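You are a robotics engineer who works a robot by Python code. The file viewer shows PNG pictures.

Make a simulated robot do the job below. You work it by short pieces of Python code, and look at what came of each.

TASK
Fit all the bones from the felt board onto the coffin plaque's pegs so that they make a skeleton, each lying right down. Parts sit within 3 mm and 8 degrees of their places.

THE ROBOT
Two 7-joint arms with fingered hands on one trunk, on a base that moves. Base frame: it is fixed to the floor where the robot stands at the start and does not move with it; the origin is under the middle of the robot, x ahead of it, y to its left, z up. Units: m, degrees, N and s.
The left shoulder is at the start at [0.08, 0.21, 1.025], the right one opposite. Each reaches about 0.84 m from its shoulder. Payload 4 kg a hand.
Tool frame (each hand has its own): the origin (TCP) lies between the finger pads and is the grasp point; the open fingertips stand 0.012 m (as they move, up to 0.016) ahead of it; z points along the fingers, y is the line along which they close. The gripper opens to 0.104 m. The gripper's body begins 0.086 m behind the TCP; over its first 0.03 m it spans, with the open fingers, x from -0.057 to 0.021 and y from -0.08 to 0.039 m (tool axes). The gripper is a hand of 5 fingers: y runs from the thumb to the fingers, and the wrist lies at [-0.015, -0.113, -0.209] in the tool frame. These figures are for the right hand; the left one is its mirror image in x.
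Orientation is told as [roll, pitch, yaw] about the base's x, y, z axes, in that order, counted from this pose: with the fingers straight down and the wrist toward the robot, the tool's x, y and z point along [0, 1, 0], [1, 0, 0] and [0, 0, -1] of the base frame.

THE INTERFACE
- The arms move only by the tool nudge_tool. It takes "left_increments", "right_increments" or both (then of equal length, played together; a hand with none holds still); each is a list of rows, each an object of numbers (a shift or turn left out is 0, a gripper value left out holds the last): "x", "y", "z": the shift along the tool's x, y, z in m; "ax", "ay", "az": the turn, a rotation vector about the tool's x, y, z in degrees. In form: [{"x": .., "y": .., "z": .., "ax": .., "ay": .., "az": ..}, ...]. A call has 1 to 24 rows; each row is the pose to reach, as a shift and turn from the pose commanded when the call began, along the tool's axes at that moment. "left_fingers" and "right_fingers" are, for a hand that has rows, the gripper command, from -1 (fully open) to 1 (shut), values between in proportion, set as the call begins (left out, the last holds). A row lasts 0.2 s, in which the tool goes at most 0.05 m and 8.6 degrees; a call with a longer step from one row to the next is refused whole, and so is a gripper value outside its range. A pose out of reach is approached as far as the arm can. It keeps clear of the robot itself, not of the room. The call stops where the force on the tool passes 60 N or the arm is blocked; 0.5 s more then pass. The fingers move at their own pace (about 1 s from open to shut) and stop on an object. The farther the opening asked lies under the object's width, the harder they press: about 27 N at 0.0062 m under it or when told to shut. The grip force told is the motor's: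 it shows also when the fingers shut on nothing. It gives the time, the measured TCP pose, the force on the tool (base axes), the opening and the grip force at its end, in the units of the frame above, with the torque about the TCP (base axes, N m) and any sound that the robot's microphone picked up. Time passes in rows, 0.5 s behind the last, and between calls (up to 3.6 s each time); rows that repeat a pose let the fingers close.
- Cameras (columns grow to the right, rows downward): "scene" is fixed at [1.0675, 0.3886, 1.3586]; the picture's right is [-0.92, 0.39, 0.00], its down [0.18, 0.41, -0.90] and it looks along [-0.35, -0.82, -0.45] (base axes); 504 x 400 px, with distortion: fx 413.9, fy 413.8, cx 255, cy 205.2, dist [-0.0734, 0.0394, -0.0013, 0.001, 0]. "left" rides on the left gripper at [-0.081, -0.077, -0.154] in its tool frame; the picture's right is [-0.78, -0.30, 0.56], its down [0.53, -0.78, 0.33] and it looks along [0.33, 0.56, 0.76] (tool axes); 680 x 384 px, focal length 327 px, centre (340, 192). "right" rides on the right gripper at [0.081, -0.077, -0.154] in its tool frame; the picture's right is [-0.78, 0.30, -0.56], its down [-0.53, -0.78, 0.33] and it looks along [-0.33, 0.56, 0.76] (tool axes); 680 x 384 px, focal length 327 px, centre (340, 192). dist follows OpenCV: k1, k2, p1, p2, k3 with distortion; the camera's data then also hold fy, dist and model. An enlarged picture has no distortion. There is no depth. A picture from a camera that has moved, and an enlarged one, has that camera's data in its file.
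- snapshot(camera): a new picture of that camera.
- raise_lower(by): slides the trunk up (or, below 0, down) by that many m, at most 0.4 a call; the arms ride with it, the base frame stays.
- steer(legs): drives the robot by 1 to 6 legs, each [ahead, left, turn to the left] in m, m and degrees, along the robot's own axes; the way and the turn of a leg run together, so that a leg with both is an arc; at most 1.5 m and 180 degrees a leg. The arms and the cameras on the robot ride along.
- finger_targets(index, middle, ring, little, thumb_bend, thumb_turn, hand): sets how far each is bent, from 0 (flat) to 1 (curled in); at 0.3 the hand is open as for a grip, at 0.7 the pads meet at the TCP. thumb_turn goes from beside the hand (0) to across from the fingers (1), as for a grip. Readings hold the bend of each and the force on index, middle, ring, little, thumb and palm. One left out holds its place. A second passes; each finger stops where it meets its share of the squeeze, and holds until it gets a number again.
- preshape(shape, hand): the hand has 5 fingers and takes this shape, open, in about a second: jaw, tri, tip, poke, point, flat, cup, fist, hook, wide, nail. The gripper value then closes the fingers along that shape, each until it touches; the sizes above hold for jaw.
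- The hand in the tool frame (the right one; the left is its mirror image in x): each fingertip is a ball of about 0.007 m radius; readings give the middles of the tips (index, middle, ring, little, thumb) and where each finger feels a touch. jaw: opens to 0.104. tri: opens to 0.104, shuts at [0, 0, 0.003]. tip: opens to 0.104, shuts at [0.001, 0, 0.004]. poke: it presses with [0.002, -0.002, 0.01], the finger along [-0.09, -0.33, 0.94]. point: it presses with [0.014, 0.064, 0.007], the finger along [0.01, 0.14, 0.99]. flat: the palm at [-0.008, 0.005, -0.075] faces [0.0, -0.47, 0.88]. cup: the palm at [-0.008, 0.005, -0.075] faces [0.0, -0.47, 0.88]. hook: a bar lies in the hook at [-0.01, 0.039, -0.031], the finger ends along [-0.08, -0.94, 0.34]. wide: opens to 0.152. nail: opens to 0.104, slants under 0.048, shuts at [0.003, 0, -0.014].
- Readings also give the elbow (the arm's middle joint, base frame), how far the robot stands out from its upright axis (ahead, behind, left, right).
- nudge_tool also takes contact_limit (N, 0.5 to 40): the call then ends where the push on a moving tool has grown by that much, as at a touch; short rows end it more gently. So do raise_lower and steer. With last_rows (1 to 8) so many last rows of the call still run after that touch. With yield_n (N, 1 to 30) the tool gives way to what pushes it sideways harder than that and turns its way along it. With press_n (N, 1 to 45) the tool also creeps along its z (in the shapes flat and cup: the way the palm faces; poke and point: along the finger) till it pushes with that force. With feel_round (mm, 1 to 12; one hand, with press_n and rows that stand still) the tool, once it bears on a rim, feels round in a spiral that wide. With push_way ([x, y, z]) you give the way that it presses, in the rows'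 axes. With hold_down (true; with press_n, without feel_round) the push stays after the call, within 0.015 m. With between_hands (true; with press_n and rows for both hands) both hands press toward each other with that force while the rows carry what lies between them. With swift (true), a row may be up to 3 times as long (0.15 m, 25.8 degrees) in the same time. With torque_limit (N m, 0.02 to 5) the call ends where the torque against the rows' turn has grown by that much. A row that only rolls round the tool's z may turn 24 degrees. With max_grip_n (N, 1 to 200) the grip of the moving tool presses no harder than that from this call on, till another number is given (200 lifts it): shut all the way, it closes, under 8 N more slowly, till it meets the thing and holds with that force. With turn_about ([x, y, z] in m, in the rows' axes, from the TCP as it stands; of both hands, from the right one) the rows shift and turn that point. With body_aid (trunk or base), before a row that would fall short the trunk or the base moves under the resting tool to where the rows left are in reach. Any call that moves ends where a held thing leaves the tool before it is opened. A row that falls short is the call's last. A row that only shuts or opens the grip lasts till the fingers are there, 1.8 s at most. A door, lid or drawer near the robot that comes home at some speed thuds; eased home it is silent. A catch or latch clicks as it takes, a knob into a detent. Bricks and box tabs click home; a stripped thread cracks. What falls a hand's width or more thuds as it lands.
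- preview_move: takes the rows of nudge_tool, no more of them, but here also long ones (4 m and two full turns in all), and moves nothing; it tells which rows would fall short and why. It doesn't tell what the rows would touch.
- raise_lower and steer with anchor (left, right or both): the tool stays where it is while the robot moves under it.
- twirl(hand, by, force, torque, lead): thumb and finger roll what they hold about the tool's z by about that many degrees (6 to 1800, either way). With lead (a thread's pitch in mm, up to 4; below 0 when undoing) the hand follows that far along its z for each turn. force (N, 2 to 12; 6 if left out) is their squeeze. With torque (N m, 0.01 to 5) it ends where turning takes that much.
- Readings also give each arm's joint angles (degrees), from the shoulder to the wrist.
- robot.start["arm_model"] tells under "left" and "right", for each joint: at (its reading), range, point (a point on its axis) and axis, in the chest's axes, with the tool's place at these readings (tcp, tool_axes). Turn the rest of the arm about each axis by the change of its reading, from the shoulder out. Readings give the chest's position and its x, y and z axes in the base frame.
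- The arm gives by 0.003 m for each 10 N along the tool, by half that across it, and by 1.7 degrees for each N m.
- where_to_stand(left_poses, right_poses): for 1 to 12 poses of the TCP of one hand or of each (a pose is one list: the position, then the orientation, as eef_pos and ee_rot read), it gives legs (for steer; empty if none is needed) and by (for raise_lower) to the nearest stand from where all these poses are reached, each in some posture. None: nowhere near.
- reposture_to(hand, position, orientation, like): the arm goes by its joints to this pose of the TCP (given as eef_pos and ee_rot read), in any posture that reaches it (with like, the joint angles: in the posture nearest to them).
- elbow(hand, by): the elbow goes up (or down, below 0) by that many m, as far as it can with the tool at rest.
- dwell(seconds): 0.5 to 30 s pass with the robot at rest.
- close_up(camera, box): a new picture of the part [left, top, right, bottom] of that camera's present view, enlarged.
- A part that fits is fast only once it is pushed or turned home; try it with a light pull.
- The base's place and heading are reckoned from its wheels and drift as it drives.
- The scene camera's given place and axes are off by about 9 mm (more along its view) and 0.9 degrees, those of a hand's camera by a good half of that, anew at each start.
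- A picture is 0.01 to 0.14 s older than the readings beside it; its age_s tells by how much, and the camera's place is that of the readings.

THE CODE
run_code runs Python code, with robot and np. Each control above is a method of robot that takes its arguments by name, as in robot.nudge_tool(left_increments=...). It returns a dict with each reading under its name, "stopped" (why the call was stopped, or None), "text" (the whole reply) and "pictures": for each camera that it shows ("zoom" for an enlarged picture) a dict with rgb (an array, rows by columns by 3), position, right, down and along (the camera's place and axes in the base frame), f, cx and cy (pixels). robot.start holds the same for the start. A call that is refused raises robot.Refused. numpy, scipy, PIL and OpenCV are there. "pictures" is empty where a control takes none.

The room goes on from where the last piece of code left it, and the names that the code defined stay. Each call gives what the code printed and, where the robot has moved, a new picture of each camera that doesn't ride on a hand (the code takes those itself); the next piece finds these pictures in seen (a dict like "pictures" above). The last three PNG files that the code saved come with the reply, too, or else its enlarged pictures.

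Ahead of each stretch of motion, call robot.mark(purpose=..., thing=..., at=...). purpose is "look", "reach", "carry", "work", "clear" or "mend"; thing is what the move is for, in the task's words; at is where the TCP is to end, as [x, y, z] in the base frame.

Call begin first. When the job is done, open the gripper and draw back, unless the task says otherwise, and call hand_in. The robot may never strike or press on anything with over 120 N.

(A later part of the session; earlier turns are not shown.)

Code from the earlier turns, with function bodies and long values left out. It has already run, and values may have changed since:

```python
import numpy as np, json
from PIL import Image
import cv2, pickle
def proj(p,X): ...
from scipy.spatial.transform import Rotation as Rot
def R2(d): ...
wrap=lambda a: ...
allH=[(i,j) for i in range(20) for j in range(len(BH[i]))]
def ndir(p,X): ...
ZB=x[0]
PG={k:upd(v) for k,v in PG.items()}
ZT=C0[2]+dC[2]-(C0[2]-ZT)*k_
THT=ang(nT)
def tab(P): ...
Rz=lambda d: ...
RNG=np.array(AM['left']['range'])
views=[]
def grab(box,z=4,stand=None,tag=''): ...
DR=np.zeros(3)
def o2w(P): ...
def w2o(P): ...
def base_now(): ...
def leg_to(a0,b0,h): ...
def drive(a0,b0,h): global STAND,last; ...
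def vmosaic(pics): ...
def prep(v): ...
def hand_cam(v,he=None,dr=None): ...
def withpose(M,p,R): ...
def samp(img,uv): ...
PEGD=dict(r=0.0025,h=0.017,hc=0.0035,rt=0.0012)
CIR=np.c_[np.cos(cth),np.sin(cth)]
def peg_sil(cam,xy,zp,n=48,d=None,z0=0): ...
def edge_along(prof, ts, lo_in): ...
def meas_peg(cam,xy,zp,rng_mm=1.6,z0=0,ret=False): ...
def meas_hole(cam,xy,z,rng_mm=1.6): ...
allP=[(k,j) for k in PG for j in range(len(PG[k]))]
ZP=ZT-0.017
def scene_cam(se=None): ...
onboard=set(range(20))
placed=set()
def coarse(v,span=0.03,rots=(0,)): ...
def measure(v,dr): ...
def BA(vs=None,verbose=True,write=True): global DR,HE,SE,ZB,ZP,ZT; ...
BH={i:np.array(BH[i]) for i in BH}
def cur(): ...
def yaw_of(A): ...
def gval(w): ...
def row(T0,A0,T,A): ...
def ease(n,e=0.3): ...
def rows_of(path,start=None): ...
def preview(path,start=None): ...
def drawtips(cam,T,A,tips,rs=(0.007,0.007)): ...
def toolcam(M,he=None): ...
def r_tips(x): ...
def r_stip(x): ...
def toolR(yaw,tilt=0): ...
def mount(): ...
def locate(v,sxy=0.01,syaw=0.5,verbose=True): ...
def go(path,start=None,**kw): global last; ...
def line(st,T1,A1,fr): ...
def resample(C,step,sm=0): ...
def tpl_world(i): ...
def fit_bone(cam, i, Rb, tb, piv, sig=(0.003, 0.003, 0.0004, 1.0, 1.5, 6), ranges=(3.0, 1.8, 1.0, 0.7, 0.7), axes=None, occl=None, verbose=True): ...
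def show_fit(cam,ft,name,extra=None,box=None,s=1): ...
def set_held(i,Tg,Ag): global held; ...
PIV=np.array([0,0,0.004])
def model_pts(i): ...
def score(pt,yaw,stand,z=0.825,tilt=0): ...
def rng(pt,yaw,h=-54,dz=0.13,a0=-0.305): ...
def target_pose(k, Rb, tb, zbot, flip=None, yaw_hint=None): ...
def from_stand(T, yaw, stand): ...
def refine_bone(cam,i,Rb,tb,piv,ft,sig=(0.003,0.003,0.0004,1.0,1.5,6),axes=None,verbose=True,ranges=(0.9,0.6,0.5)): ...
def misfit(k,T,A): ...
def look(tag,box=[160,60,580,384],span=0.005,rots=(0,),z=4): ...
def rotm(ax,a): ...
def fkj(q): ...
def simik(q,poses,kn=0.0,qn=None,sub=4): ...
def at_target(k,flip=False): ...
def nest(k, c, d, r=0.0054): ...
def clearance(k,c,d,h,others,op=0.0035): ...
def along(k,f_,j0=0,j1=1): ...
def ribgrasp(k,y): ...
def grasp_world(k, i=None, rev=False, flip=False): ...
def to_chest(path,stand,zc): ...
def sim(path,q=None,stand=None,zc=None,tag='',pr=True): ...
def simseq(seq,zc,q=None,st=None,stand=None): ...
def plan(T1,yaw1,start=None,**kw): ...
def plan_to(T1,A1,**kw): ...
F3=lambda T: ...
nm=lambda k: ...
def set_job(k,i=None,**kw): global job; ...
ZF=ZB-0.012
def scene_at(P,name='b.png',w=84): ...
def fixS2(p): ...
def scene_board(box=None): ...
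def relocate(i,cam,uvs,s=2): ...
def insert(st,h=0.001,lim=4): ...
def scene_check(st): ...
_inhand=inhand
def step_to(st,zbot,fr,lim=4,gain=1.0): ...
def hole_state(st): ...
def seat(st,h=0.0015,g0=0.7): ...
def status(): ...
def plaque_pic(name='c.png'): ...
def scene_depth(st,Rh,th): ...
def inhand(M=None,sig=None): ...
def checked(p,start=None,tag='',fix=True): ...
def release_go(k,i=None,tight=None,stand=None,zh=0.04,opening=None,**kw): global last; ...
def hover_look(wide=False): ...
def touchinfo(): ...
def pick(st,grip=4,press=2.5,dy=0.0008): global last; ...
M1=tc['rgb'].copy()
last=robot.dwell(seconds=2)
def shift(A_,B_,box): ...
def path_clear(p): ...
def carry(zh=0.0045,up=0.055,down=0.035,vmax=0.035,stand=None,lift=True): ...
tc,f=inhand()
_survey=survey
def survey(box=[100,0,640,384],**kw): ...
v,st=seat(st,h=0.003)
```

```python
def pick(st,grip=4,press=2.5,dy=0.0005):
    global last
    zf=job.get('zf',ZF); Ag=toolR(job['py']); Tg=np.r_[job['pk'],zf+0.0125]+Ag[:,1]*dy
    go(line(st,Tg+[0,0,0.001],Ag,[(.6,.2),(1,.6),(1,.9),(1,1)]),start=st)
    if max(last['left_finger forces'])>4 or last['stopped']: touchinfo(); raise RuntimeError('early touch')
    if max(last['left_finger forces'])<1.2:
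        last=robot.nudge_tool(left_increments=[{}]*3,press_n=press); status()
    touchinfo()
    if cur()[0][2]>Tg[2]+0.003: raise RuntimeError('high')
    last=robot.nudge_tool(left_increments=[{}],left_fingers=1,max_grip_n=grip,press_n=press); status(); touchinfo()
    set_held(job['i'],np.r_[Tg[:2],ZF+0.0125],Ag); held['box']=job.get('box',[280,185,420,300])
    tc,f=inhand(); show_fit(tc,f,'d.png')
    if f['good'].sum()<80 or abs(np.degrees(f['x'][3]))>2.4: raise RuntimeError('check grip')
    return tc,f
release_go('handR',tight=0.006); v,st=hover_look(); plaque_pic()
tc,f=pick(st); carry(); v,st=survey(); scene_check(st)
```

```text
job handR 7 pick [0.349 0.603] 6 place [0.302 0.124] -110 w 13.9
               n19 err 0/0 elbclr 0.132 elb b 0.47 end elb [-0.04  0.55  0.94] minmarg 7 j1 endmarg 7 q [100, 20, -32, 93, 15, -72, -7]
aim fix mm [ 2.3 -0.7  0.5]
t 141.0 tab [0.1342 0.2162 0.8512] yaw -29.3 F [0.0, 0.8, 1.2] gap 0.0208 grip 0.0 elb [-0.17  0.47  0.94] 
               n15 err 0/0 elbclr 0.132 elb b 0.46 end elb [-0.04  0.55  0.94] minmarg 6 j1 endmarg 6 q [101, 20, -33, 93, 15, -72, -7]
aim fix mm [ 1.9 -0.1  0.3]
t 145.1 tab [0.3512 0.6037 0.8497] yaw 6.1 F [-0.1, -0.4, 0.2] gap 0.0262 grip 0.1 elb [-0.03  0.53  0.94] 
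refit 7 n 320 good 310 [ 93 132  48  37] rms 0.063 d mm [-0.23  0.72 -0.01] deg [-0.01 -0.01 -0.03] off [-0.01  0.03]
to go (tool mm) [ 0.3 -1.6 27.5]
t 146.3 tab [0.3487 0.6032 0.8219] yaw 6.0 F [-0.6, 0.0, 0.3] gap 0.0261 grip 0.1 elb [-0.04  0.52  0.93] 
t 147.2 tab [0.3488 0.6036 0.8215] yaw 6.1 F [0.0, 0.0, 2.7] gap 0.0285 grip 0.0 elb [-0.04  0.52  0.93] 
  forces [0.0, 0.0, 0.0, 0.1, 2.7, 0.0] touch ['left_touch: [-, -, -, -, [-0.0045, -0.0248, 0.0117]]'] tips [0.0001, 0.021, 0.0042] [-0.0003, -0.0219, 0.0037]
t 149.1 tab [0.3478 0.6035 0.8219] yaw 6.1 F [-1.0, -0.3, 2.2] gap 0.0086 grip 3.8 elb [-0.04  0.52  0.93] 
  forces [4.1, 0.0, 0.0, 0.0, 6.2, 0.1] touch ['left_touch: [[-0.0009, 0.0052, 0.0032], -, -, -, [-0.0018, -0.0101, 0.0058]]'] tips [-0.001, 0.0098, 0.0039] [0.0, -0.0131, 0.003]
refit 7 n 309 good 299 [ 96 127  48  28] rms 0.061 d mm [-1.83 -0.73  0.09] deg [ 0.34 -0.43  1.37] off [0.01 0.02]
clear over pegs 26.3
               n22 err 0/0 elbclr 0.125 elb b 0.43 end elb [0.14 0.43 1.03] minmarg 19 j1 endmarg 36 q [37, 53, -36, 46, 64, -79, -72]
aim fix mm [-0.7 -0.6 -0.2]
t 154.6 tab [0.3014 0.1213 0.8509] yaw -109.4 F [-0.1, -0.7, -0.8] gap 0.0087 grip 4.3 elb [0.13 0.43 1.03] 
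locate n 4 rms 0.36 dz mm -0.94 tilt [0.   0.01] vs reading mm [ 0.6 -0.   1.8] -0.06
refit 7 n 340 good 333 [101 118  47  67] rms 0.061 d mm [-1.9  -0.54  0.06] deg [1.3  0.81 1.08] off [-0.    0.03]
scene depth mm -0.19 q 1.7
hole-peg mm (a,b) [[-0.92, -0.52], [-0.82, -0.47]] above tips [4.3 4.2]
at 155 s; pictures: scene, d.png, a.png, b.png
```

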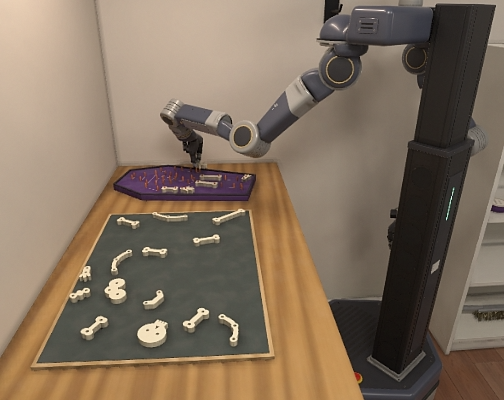

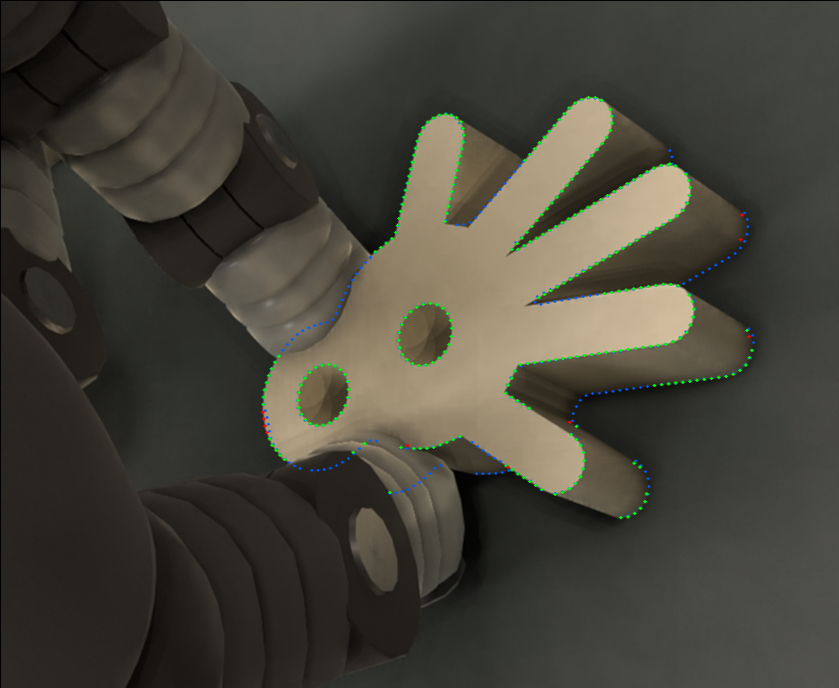

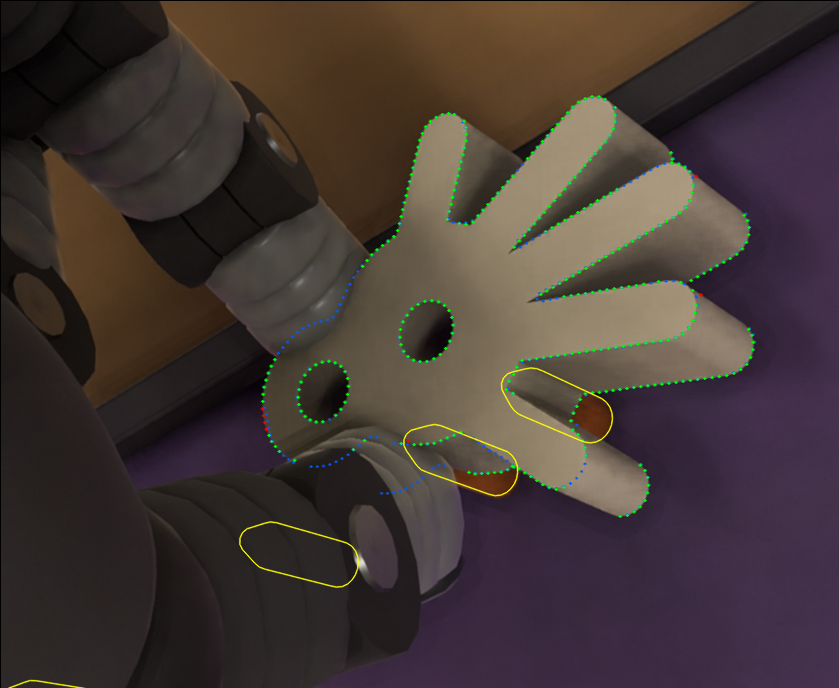

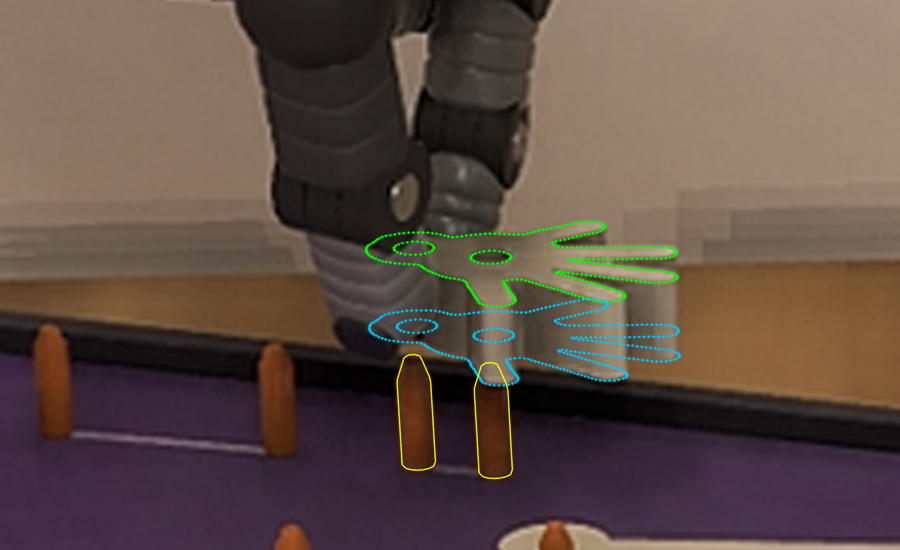

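```python
def meas_tip(cam,xy,zp,rng_mm=1.3):
    img=cam['rgb']; top=np.r_[xy,zp+0.015]; c=proj(cam,top); pxmm=cam['f']/((top-cam['position'])@cam['along'])/1000
    if not(12<c[0]<img.shape[1]-12 and 12<c[1]<img.shape[0]-12): return None
    pt,nr=peg_sil(cam,xy,zp,n=56,z0=0.0128); dn=proj(cam,top-[0,0,0.005])-c
    if np.linalg.norm(dn)<1.2*pxmm: return None
    dn/=np.linalg.norm(dn); k=(nr@dn<0.2); pt,nr=pt[k],nr[k]; sh=np.zeros(2)
    for it,rg in enumerate((rng_mm,0.8,0.6)):
        L=max(rg*pxmm,4); ts=np.linspace(-L,L,41); S=samp(img,pt[:,None]+sh+nr[:,None]*ts[None,:,None]).astype(float)
        o=np.log(np.maximum(S[...,0]/(S[...,2]+12),.3)); d,g=edge_along(S[...,0]-1.3*S[...,2],ts,0)
        ok=(o[:,:6].mean(1)>0.6)&(o[:,-6:].mean(1)<0.4)
        if ok.sum()<(0.45 if it==0 else 0.7)*len(pt): return None
        Am=nr; w=ok*1.0
        for _ in range(4):
            sol=np.linalg.lstsq(Am*w[:,None],d*w,rcond=None)[0]; e=d-Am@sol; w=ok/np.sqrt(1+(e/max(0.12*pxmm,0.5))**2)
        sh=sh+sol
    if np.sqrt((w**2*e**2).sum()/(w**2).sum())>max(0.15*pxmm,0.5): return None
    m=np.r_[xy,zp+PEGD['h']/2]
    return (proj(cam,m)+sh-[cam['cx'],cam['cy']])/cam['f']
cam=withpose(v['M'],*v['cam'])
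for n,(k,j) in enumerate(allP):
    o_=meas_tip(cam,PG[k][j],ZP)
    if o_ is not None:
        m=np.r_[PG[k][j],ZP+PEGD['h']/2]; print(k,j,k in placed,np.round((o_-ndir(cam,m))*((m-cam['position'])@cam['along'])*1000,2))
def measure(v,dr):
    cam=withpose(v['M'],*hand_cam(v,dr=dr)); front=lambda P:(P-cam['position'])@cam['along']>0.08
    ob=[('h',n,meas_hole(cam,BH[i][j],ZB)) for n,(i,j) in enumerate(allH) if i in onboard and front(np.r_[BH[i][j],ZB])]
    ob+=[('p',n,(meas_tip if k in placed else meas_peg)(cam,PG[k][j],ZP)) for n,(k,j) in enumerate(allP) if front(np.r_[PG[k][j],ZP])]
    v['obs']=[o_ for o_ in ob if o_[2] is not None]; return len(v['obs'])
_coarse=coarse
def coarse(v,span=0.03,rots=(0,)):
    cam=withpose(v['M'],*hand_cam(v)); img=cv2.GaussianBlur(cam['rgb'],(0,0),2).astype(np.float32)
    og=(np.clip((img[...,0]-img[...,2]-30)/40,0,1)*(img[...,1]<0.62*img[...,0])).astype(np.float32); lum=img.mean(2)
    wh=((lum>150)&(img[...,2]>0.62*img[...,0])).astype(np.float32)
    Pp=np.array([np.r_[PG[k][j],ZP+z_] for k,j in allP for z_ in((0.012,0.0145,0.0165) if k in placed else (0.002,0.008,0.015))])
    Hc=np.array([np.r_[BH[i][j],ZB] for i,j in allH if i in onboard]).reshape(-1,3); Hr=(Hc[:,None]+np.c_[CIR[::4]*0.0048,np.zeros(6)][None]).reshape(-1,3)
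    g=np.arange(-span,span+1e-6,0.0005 if span<0.008 else 0.001); D=np.stack(np.meshgrid(g,g,indexing='ij'),-1).reshape(-1,2); D3=np.c_[D,np.zeros(len(D))]
    c0=o2w(v['T']); best=None; og=cv2.GaussianBlur(og,(0,0),3)
    def sm(im,P,r_):
        if len(P)==0: return np.zeros((len(D),0))
        P=(P-c0)@Rz(r_).T+c0; Q=P[None]+D3[:,None]; return samp(im,proj(cam,Q))*(((Q-cam['position'])@cam['along'])>0.05)
    for r_ in rots:
        ring=sm(wh,Hr,r_).reshape(len(D),len(Hc),6).mean(2)
        sc=sm(og,Pp,r_).sum(1)/3+(ring**2*(1-sm(wh,Hc,r_))).sum(1); i=sc.argmax()
        if best is None or sc[i]>best[0]: best=(sc[i],D[i],r_)
    Ri=R2(-best[2]); return np.r_[Ri@(DR[:2]-c0[:2]-best[1])+c0[:2],DR[2]-best[2]],best
for v_ in views[:-1]: v_.pop('M',None)
v,st=survey(box=[160,0,680,384])
```

```text
pelvis 2 False [0.07 0.02]
uarmR 1 False [0.25 0.08]
thighR 1 True [0.8  0.29]
shinR 0 False [ 0.03 -0.02]
locate n 5 rms 1.93 dz mm -0.95 tilt [0.02 0.02] vs reading mm [ 0.6 -0.2  1.8] -0.03
refit 7 n 321 good 316 [ 83 117  48  68] rms 0.064 d mm [-1.91 -0.55  0.05] deg [1.28 0.81 1.1 ] off [-0.01  0.03]
scene depth mm -0.17 q 1.71
hole-peg mm (a,b) [[-0.87, -0.64], [-0.77, -0.59]] above tips [4.3 4.1]
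at 155 s; pictures: a.png
```

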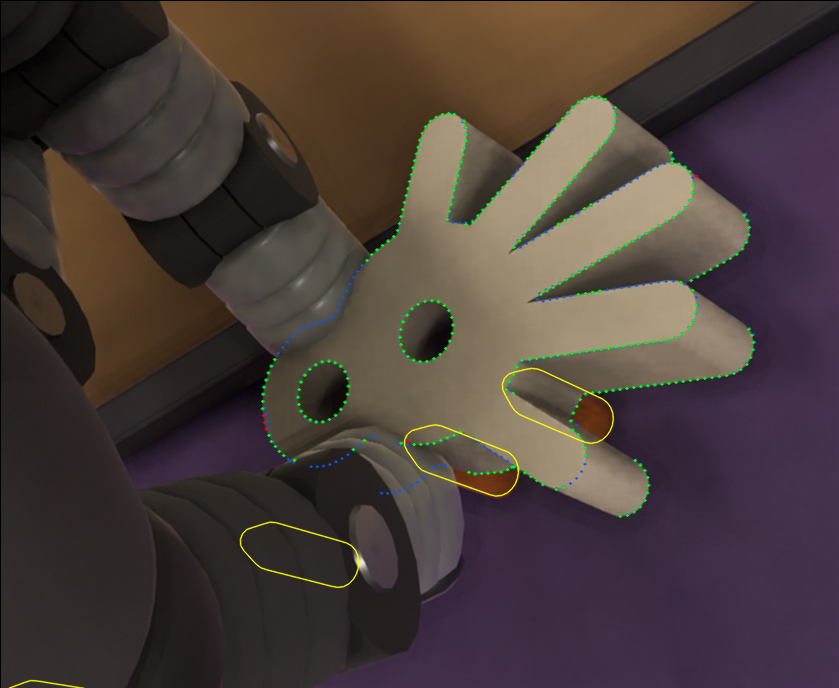

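```python
cam=withpose(v['M'],*v['cam']); T_=[]
for k,j in [('thighR',1),('thighR',0),('shinR',0),('pelvis',2)]:
    c=proj(cam,np.r_[PG[k][j],ZP+0.013]).astype(int); x0,y0=c[0]-50,c[1]-50
    if x0<0 or y0<0 or y0+100>cam['rgb'].shape[0] or x0+100>cam['rgb'].shape[1]: print(k,j,'out',c,cam['rgb'].shape); continue
    im=cv2.resize(cam['rgb'][y0:y0+100,x0:x0+100],None,fx=5,fy=5,interpolation=cv2.INTER_CUBIC)
    for q in (peg_sil(cam,PG[k][j],ZP,z0=0.0128)[0]-[x0,y0]+.5)*5-.5: cv2.circle(im,(int(q[0]),int(q[1])),2,(0,255,0),-1)
    T_.append(im)
Image.fromarray(np.hstack(T_)).save('a.png')
```

```text
pelvis 2 out [ 999 1495] (1535, 2079, 3)
at 155 s; pictures: a.png
```

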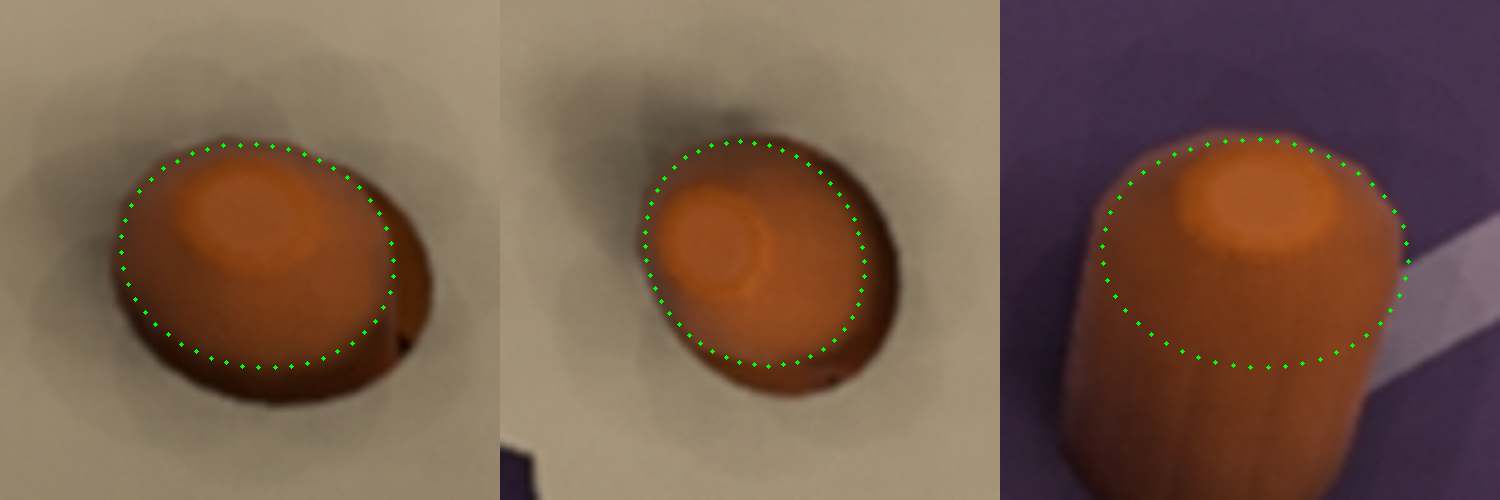

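```python
_g=np.arange(-40,41)*0.0001; GX,GY=np.meshgrid(_g,_g,indexing='ij'); _r=np.hypot(GX,GY)[22:59,22:59]
KER=np.float32(((_r<0.00115)&(_r>0.0005))/((_r<0.00115)&(_r>0.0005)).sum()-((_r>0.00135)&(_r<0.0018))/((_r>0.00135)&(_r<0.0018)).sum())
def meas_tip(cam,xy,zp,rng_mm=1.5):
    img=cam['rgb']; zt=zp+PEGD['h']-0.0002; c=proj(cam,np.r_[xy,zt])
    if not(20<c[0]<img.shape[1]-20 and 20<c[1]<img.shape[0]-20): return None
    S=samp(img,proj(cam,np.stack([xy[0]+GX,xy[1]+GY,np.full_like(GX,zt)],-1))).astype(np.float32)
    org=S[...,0]>1.9*(S[...,2]+8)
    if org[35:46,35:46].mean()<0.5 or org.mean()<0.12: return None
    u=S[...,0]-1.3*S[...,2]; u=np.maximum(u,np.percentile(u[org],35))
    r=cv2.filter2D(u,-1,KER); r[np.hypot(GX,GY)>rng_mm/1000]=-99; i,j=np.unravel_index(r.argmax(),r.shape)
    if r[i,j]<7 or np.hypot(GX,GY)[i,j]>rng_mm/1000-0.00012 or org[i-6:i+7,j-6:j+7].mean()<0.97: return None
    w=np.clip(r-0.8*r[i,j],0,None)*(np.hypot(GX-GX[i,j],GY-GY[i,j])<0.0006); q=xy+np.array([(w*GX).sum(),(w*GY).sum()])/w.sum()
    return ndir(cam,np.r_[q,zp+PEGD['h']/2])
for n,(k,j) in enumerate(allP):
    o_=meas_tip(cam,PG[k][j],ZP)
    if o_ is not None:
        m=np.r_[PG[k][j],ZP+PEGD['h']/2]; print(k,j,k in placed,np.round((o_-ndir(cam,m))*((m-cam['position'])@cam['along'])*1000,2))
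def survey(box=[130,0,680,384],**kw): return _survey(box=box,**kw)
v,st=survey()
```

```text
pelvis 2 False [0.29 0.02]
uarmR 1 False [0.46 0.13]
thighR 0 True [0.11 0.02]
thighR 1 True [-0.01  0.01]
shinR 0 False [-0.13  0.09]
locate n 6 rms 0.55 dz mm -0.9 tilt [0.02 0.02] vs reading mm [ 0.6 -0.1  1.8] -0.05
refit 7 n 314 good 307 [ 74 118  48  67] rms 0.062 d mm [-1.91 -0.55  0.04] deg [1.25 0.83 1.09] off [-0.01  0.03]
scene depth mm -0.15 q 1.71
hole-peg mm (a,b) [[-0.89, -0.59], [-0.79, -0.54]] above tips [4.4 4.2]
at 155 s; pictures: a.png
```

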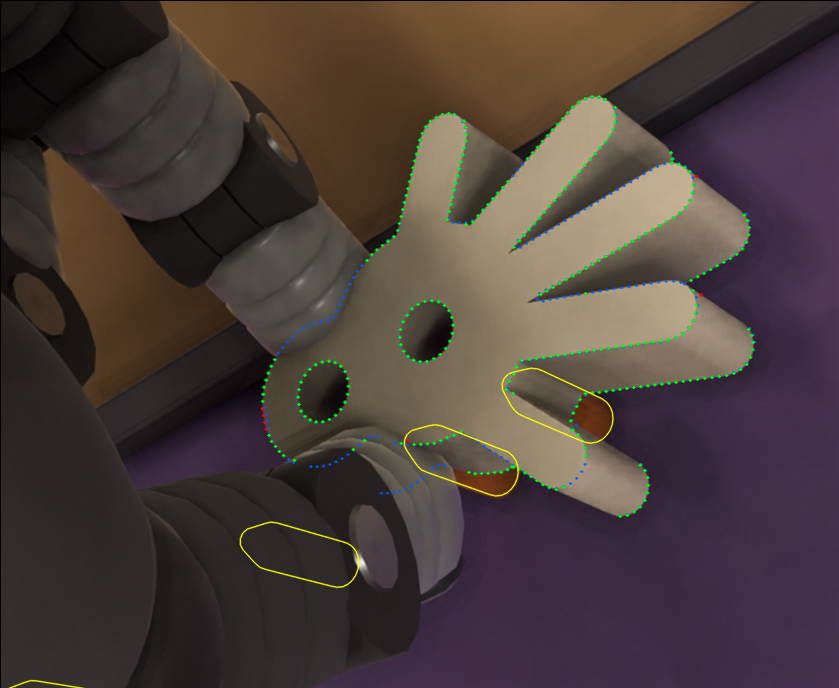

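```python
v,st=seat(st,h=0.002); scene_check(st)
def sim(path,q=None,stand=None,zc=None,tag='',pr=True):
    q=last['left_joint angles'] if q is None else q; stand=base_now() if stand is None else np.array(stand); zc=last['chest position'][2] if zc is None else zc
    o=simik(q,to_chest(path,stand,zc),sub=2); Q=np.array([a_[0] for a_ in o]); E=np.array([a_[1] for a_ in o]); E=np.c_[E[:,:2]@R2(stand[2]).T+stand[:2],E[:,2]+zc]
    clr=np.hypot(np.minimum(E[:,0],0),E[:,2]-0.81); mg=np.minimum(Q-RNG[:,0],RNG[:,1]-Q)
    if pr: print(f"{tag:16s} n{len(path)} err {max(a_[2] for a_ in o)*1000:.0f}/{o[-1][2]*1000:.0f} elbclr {clr.min():.3f} elb b {E[:,1].min():.2f} minmarg {mg.min():.0f} j{mg.min(0).argmin()+1} q {np.round(Q[-1]).astype(int).tolist()}")
    return Q[-1]
for zc in(1.225,1.18,1.14):
    print(zc)
    for k,kw in [('rib2',{}),('rib1',{}),('footL',{}),('jaw',{}),('skull',{}),('uarmR',dict(flip=True)),('uarmL',dict(rev=True)),('uarmL',dict(flip=True)),('collar',dict(flip=True)),('shinR',{})]:
        pk,py,pl,ly,w=grasp_world(k,**kw); bn=base_now(); f_=lambda P,y,z:score(tab(P),wrap(y-THT),(bn[0],bn[1],bn[2],zc-1.026),z=z)
        a_,b_=f_(pk,py,0.822),f_(pl,ly,0.833); print(f"  {k:7s} pick {wrap(py-THT):5.0f} d {a_[1]:.3f} m {a_[0]:4.0f} | place {wrap(ly-THT):5.0f} d {b_[1]:.3f} m {b_[0]:4.0f}")
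```

```text
t 155.6 tab [0.3027 0.1214 0.8485] yaw -109.4 F [-0.3, 0.5, -0.2] gap 0.0068 grip 4.1 elb [0.13 0.43 1.03] 
locate n 6 rms 0.79 dz mm 0.45 tilt [-0.01 -0.01] vs reading mm [1.  0.1 0.5] -0.01
refit 7 n 337 good 331 [ 97 123  48  63] rms 0.066 d mm [-1.84 -1.17  0.22] deg [-0.75  0.94  2.33] off [-0.01  0.03]
scene depth mm 0.13 q 1.94
hole-peg mm (a,b) [[0.81, -0.07], [1.0, 0.22]] above tips [0.4 0.3]
err mm [ 0.56 -0.37  0.9 ] deg [0.44 0.34 0.38]
t 156.3 tab [0.3034 0.1221 0.8472] yaw -107.9 F [0.0, -0.2, 0.8] gap 0.0067 grip 4.2 elb [0.13 0.42 1.02] 
locate n 5 rms 0.58 dz mm 0.0 tilt [-0.02 -0.02] vs reading mm [-0.4 -0.5  1.1] -0.05
refit 7 n 343 good 336 [102 120  48  66] rms 0.066 d mm [-1.85 -1.2   0.2 ] deg [-0.83  0.96  2.37] off [-0.01  0.03]
scene depth mm 0.17 q 1.83
hole-peg mm (a,b) [[0.35, -0.11], [0.43, -0.1]] above tips [-0.3 -0.3]
err mm [ 0.42 -0.03 -0.01] deg [-0.51 -0.05  0.17]
t 157.7 tab [0.3021 0.1228 0.8338] yaw -107.5 F [0.0, -1.7, 1.6] gap 0.0068 grip 4.1 elb [0.13 0.43 1.03] 
locate n 6 rms 0.58 dz mm -0.05 tilt [-0.03 -0.01] vs reading mm [ 0.1 -0.8  0.9] 0.04
refit 7 n 349 good 341 [103 126  48  64] rms 0.067 d mm [-1.55 -0.9   0.19] deg [-1.08  0.8   1.77] off [-0.01  0.04]
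scene depth mm -0.03 q 2.01
hole-peg mm (a,b) [[-0.2, 0.34], [-0.19, 0.13]] above tips [-13.8 -13.8]
err mm [-0.28  0.69  1.16] deg [-0.02 -0.18 -0.31]
1.225
  rib2    pick     5 d 0.532 m   46 | place     7 d 0.507 m   55
  rib1    pick    88 d 0.481 m   43 | place     1 d 0.522 m   50
  footL   pick     6 d 0.590 m   13 | place     5 d 0.290 m   21
  jaw     pick   -34 d 0.596 m    6 | place   -13 d 0.556 m   35
  skull   pick    61 d 0.549 m   31 | place   -13 d 0.595 m    6
  uarmR   pick    60 d 0.537 m   44 | place   -83 d 0.587 m   16
  uarmL   pick   -76 d 0.455 m    5 | place    57 d 0.577 m   23
  uarmL   pick   -76 d 0.455 m    5 | place  -123 d 0.647 m  -99
  collar  pick   -54 d 0.326 m   17 | place   -13 d 0.535 m   45
  shinR   pick  -103 d 0.618 m  -99 | place  -106 d 0.401 m   34
1.18
  rib2    pick     5 d 0.517 m   52 | place     7 d 0.492 m   61
  rib1    pick    88 d 0.464 m   40 | place     1 d 0.508 m   55
  footL   pick     6 d 0.576 m   24 | place     5 d 0.264 m   22
  jaw     pick   -34 d 0.583 m   13 | place   -13 d 0.543 m   41
  skull   pick    61 d 0.534 m   34 | place   -13 d 0.583 m   19
  uarmR   pick    60 d 0.522 m   50 | place   -83 d 0.574 m   25
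  uarmL   pick   -76 d 0.437 m    1 | place    57 d 0.564 m   31
  uarmL   pick   -76 d 0.437 m    1 | place  -123 d 0.636 m  -99
  collar  pick   -54 d 0.301 m   11 | place   -13 d 0.521 m   50
  shinR   pick  -103 d 0.605 m  -99 | place  -106 d 0.382 m   35
1.14
  rib2    pick     5 d 0.507 m   51 | place     7 d 0.482 m   57
  rib1    pick    88 d 0.453 m   37 | place     1 d 0.498 m   58
  footL   pick     6 d 0.567 m   29 | place     5 d 0.245 m   23
  jaw     pick   -34 d 0.574 m   16 | place   -13 d 0.534 m   45
  skull   pick    61 d 0.525 m   35 | place   -13 d 0.575 m   25
  uarmR   pick    60 d 0.512 m   53 | place   -83 d 0.565 m   30
  uarmL   pick   -76 d 0.425 m   -8 | place    57 d 0.555 m   35
  uarmL   pick   -76 d 0.425 m   -8 | place  -123 d 0.628 m  -99
  collar  pick   -54 d 0.283 m   -2 | place   -13 d 0.511 m   54
  shinR   pick  -103 d 0.596 m    6 | place  -106 d 0.369 m   34
at 158 s; pictures: scene, a.png, b.png
```

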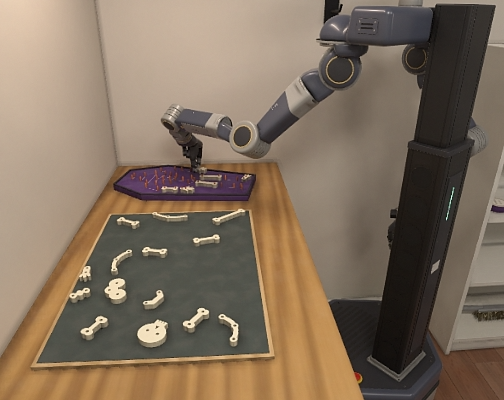

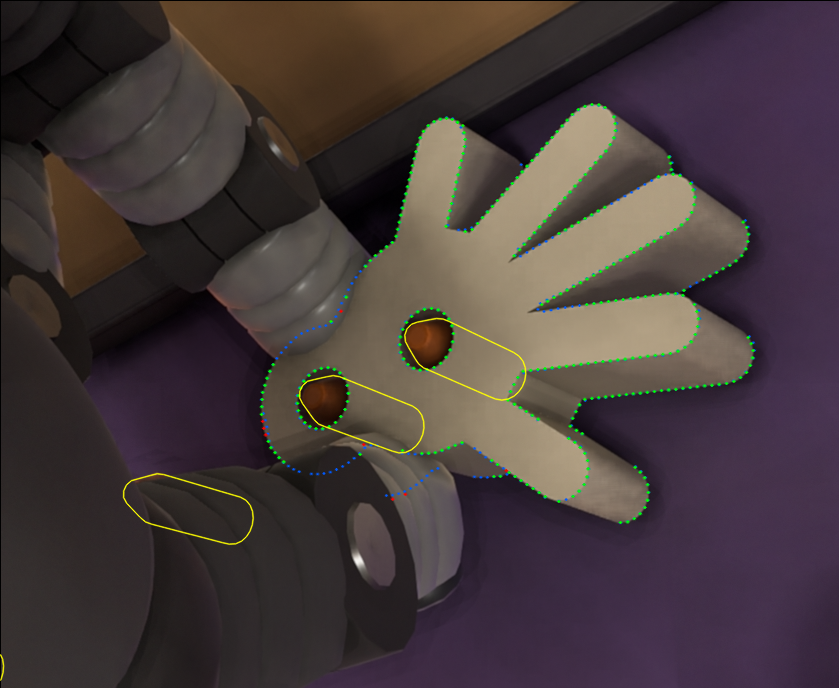

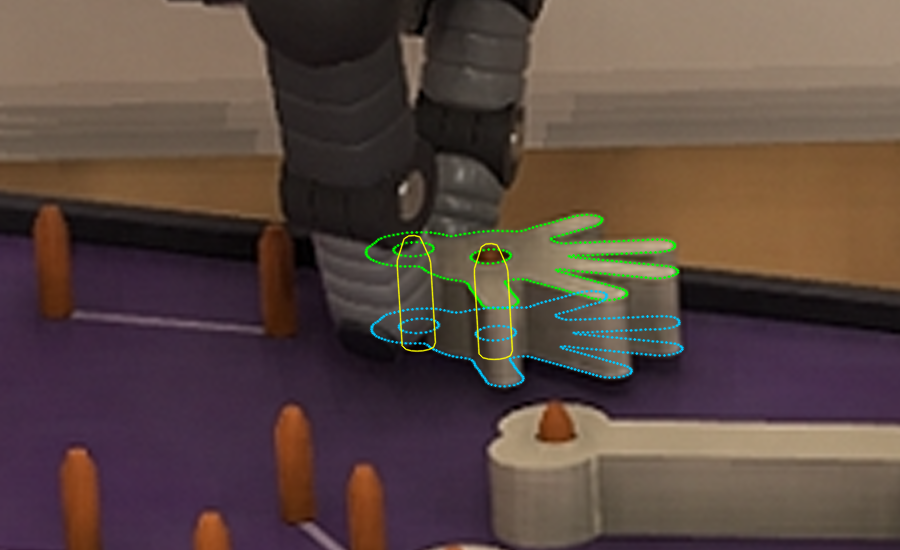

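```python
release_go('rib2',tight=0.006); job['box']=[280,150,480,300]; v,st=hover_look(); plaque_pic()
tc,f=pick(st)
robot.mark(purpose='carry',thing='rib to its pegs',at=F3(np.r_[job['pl'],ZP+0.015]))
last=robot.nudge_tool(left_increments=[dict(z=-0.003),dict(z=-0.007)]); status(); touchinfo()
SG=(0.003,0.003,0.0003,2.5,4,6); tc,f=inhand(); show_fit(tc,f,'a.png'); z=scene_at(cur()[0])
```

```text
job rib2 15 pick [0.47  0.702] 5 place [0.415 0.204] 7 w 8.7
                 n22 err 0/0 elbclr 0.160 elb b 0.43 minmarg 19 j1 q [88, 46, -16, 52, 23, -60, -19]
aim fix mm [-0.7  1.6 -0.8]
t 159.7 tab [0.3025 0.1223 0.8516] yaw -107.5 F [-0.6, -0.8, -0.1] gap 0.0186 grip 0.0 elb [0.13 0.43 1.03] 
                 n18 err 0/0 elbclr 0.160 elb b 0.43 minmarg 19 j1 q [88, 46, -16, 52, 23, -60, -19]
aim fix mm [-0.1  1.1 -0.6]
t 163.8 tab [0.4713 0.7043 0.8483] yaw 5.1 F [0.1, -0.8, 0.0] gap 0.0201 grip 0.1 elb [0.08 0.6  1.  ] 
refit 15 n 376 good 372 [139  90  48  95] rms 0.073 d mm [-0.2   0.43 -0.01] deg [-0.02 -0.02  0.06] off [-0.02 -0.09]
to go (tool mm) [-1.5 -2.3 26.8]
t 165.7 tab [0.4678 0.7008 0.8238] yaw 5.7 F [-0.1, -0.2, 0.1] gap 0.0201 grip 0.1 elb [0.07 0.59 1.  ] 
t 166.8 tab [0.4678 0.6995 0.8222] yaw 5.7 F [-0.7, -0.1, 1.7] gap 0.02 grip 0.0 elb [0.07 0.59 1.  ] 
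  forces [0.0, 0.0, 0.1, 0.0, 1.9, 0.0] touch ['left_touch: [-, -, -, -, [-0.004, -0.0228, 0.0125]]'] tips [-0.0004, 0.018, 0.0047] [-0.0008, -0.0185, 0.0036]
t 168.1 tab [0.4672 0.6997 0.8221] yaw 5.7 F [-1.1, 0.3, 1.8] gap 0.0012 grip 4.1 elb [0.07 0.59 1.  ] 
  forces [5.2, 0.0, 0.1, 0.0, 6.4, 0.0] touch ['left_touch: [[-0.0009, 0.0028, 0.0059], -, -, -, [-0.0011, -0.009, 0.0064]]'] tips [-0.002, 0.0069, 0.0047] [-0.0001, -0.0118, 0.0028]
refit 15 n 271 good 269 [114  59  48  48] rms 0.069 d mm [ 1.58 -1.76  0.02] deg [1.19 0.17 3.75] off [-0.02 -0.09]
t 169.1 tab [0.467  0.7004 0.8269] yaw 5.7 F [0.7, -0.3, -1.6] gap 0.0 grip 3.9 elb [0.07 0.59 1.  ] 
  forces [5.3, 0.0, 0.0, 0.0, 5.4, 0.0] touch ['left_touch: [[-0.0011, 0.0023, 0.0054], -, -, -, [0.0005, -0.0058, 0.0034]]'] tips [-0.001, 0.0068, 0.005] [0.0012, -0.0118, 0.004]
refit 15 n 287 good 283 [107  68  48  60] rms 0.072 d mm [ 1.81 -1.95  0.28] deg [2.76 1.36 3.87] off [-0.04 -0.09]
at 169 s; pictures: scene, d.png, a.png, b.png
```

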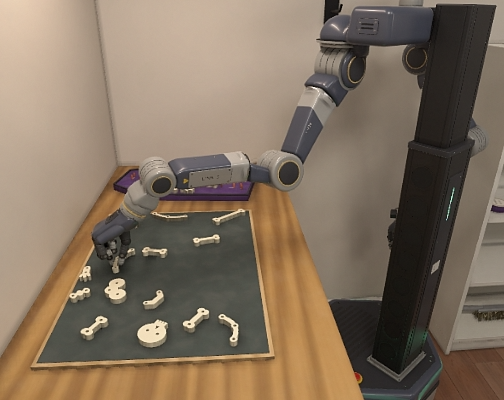

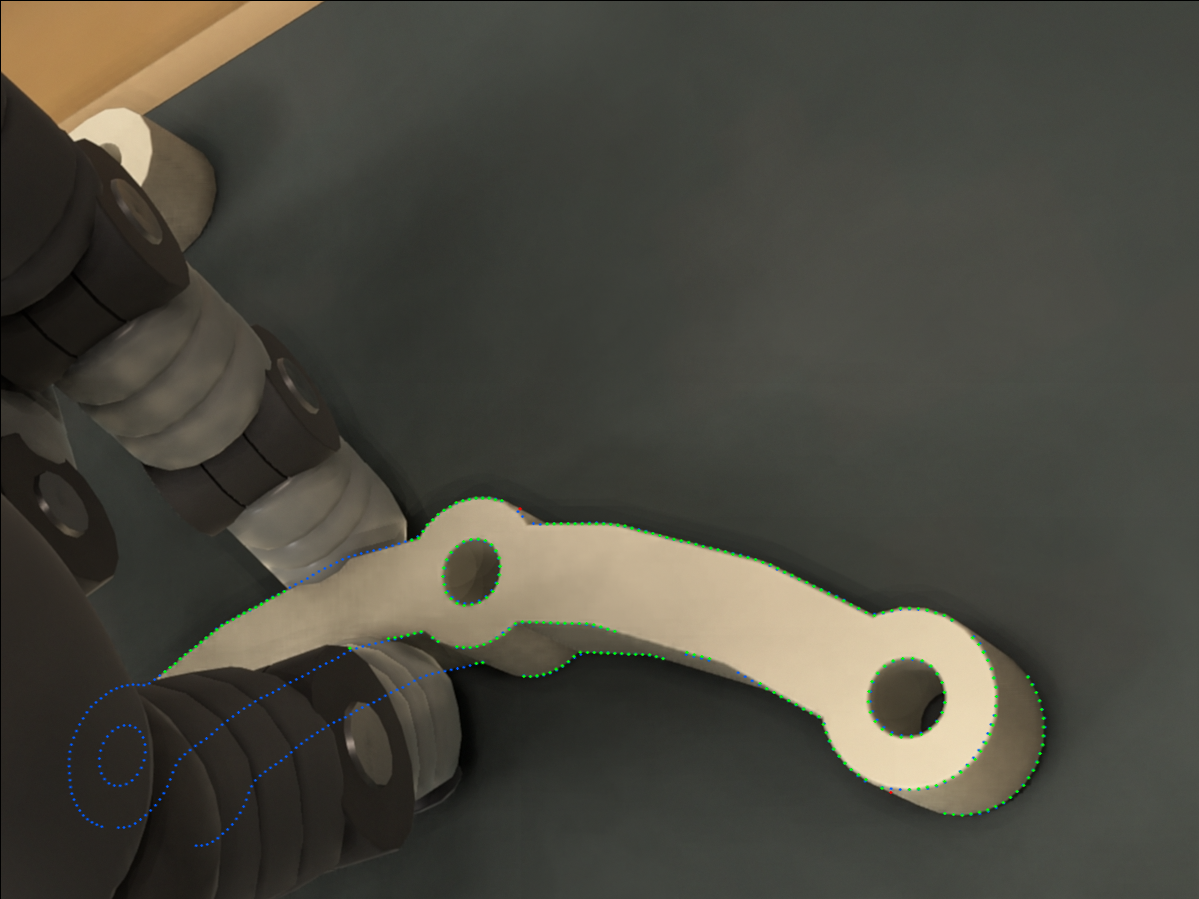

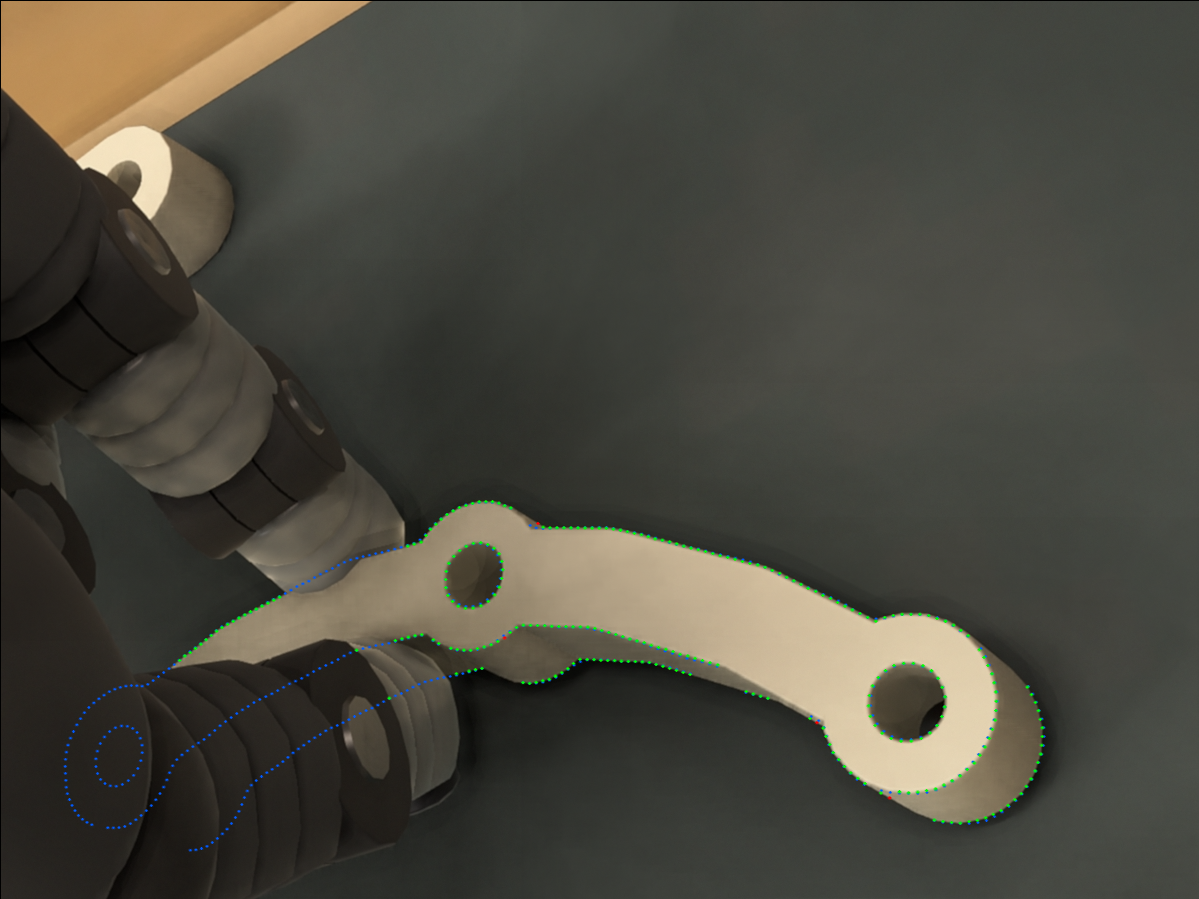

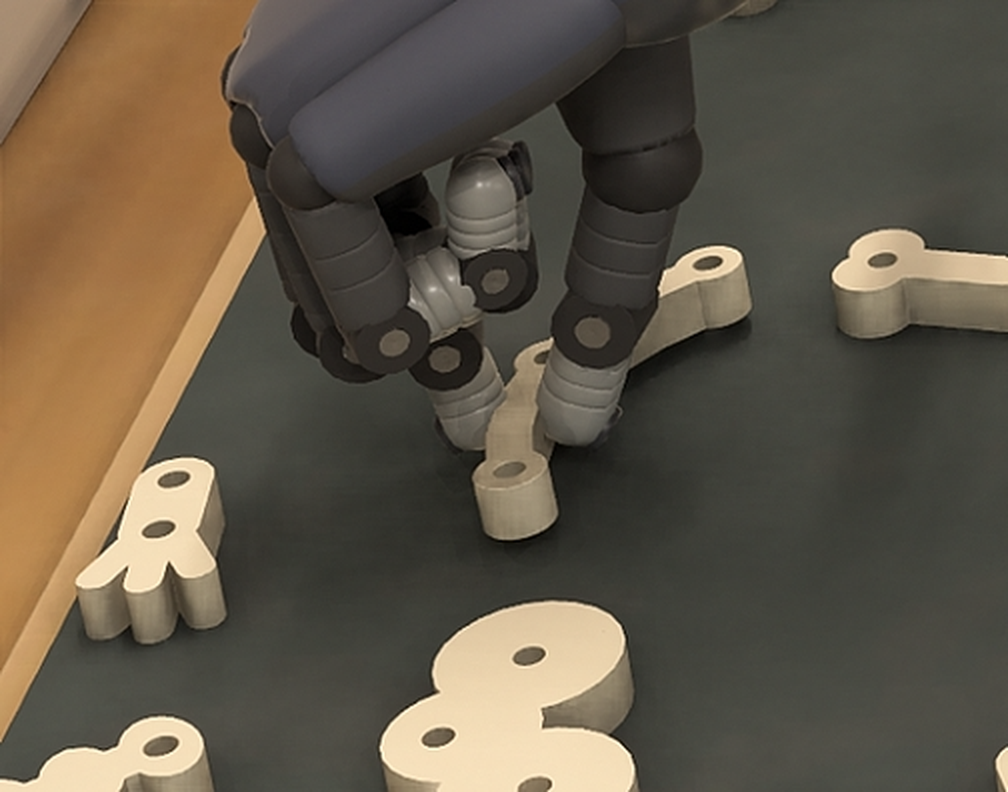

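```python
carry(zh=0.006,lift=False); v,st=survey(); scene_check(st)
```

```text
clear over pegs 28.1
                 n22 err 0/0 elbclr 0.152 elb b 0.42 minmarg 20 j1 q [32, 43, -30, 60, -14, -76, 60]
aim fix mm [-1.6  0.6  0.6]
t 174.1 tab [0.417  0.2024 0.8546] yaw 10.8 F [0.5, 0.2, 0.2] gap 0.0 grip 4.1 elb [0.09 0.42 0.99] 
locate n 17 rms 0.73 dz mm -0.05 tilt [0.05 0.03] vs reading mm [ 1.7 -0.5  0.6] -0.08
refit 15 n 293 good 289 [110  63  48  68] rms 0.083 d mm [ 1.4  -1.99  0.18] deg [3.96 1.51 2.07] off [-0.05 -0.09]
scene depth mm 0.52 q 1.99
refit 15 n 292 good 288 [110  64  48  66] rms 0.083 d mm [ 1.25 -2.03 -0.03] deg [3.85 1.59 2.08] off [-0.02 -0.09]
hole-peg mm (a,b) [[-0.0, -0.9], [1.4, -0.8], [2.5, -1.6]] above tips [6.4 6.  6.4]
at 174 s; pictures: scene, a.png, b.png
```

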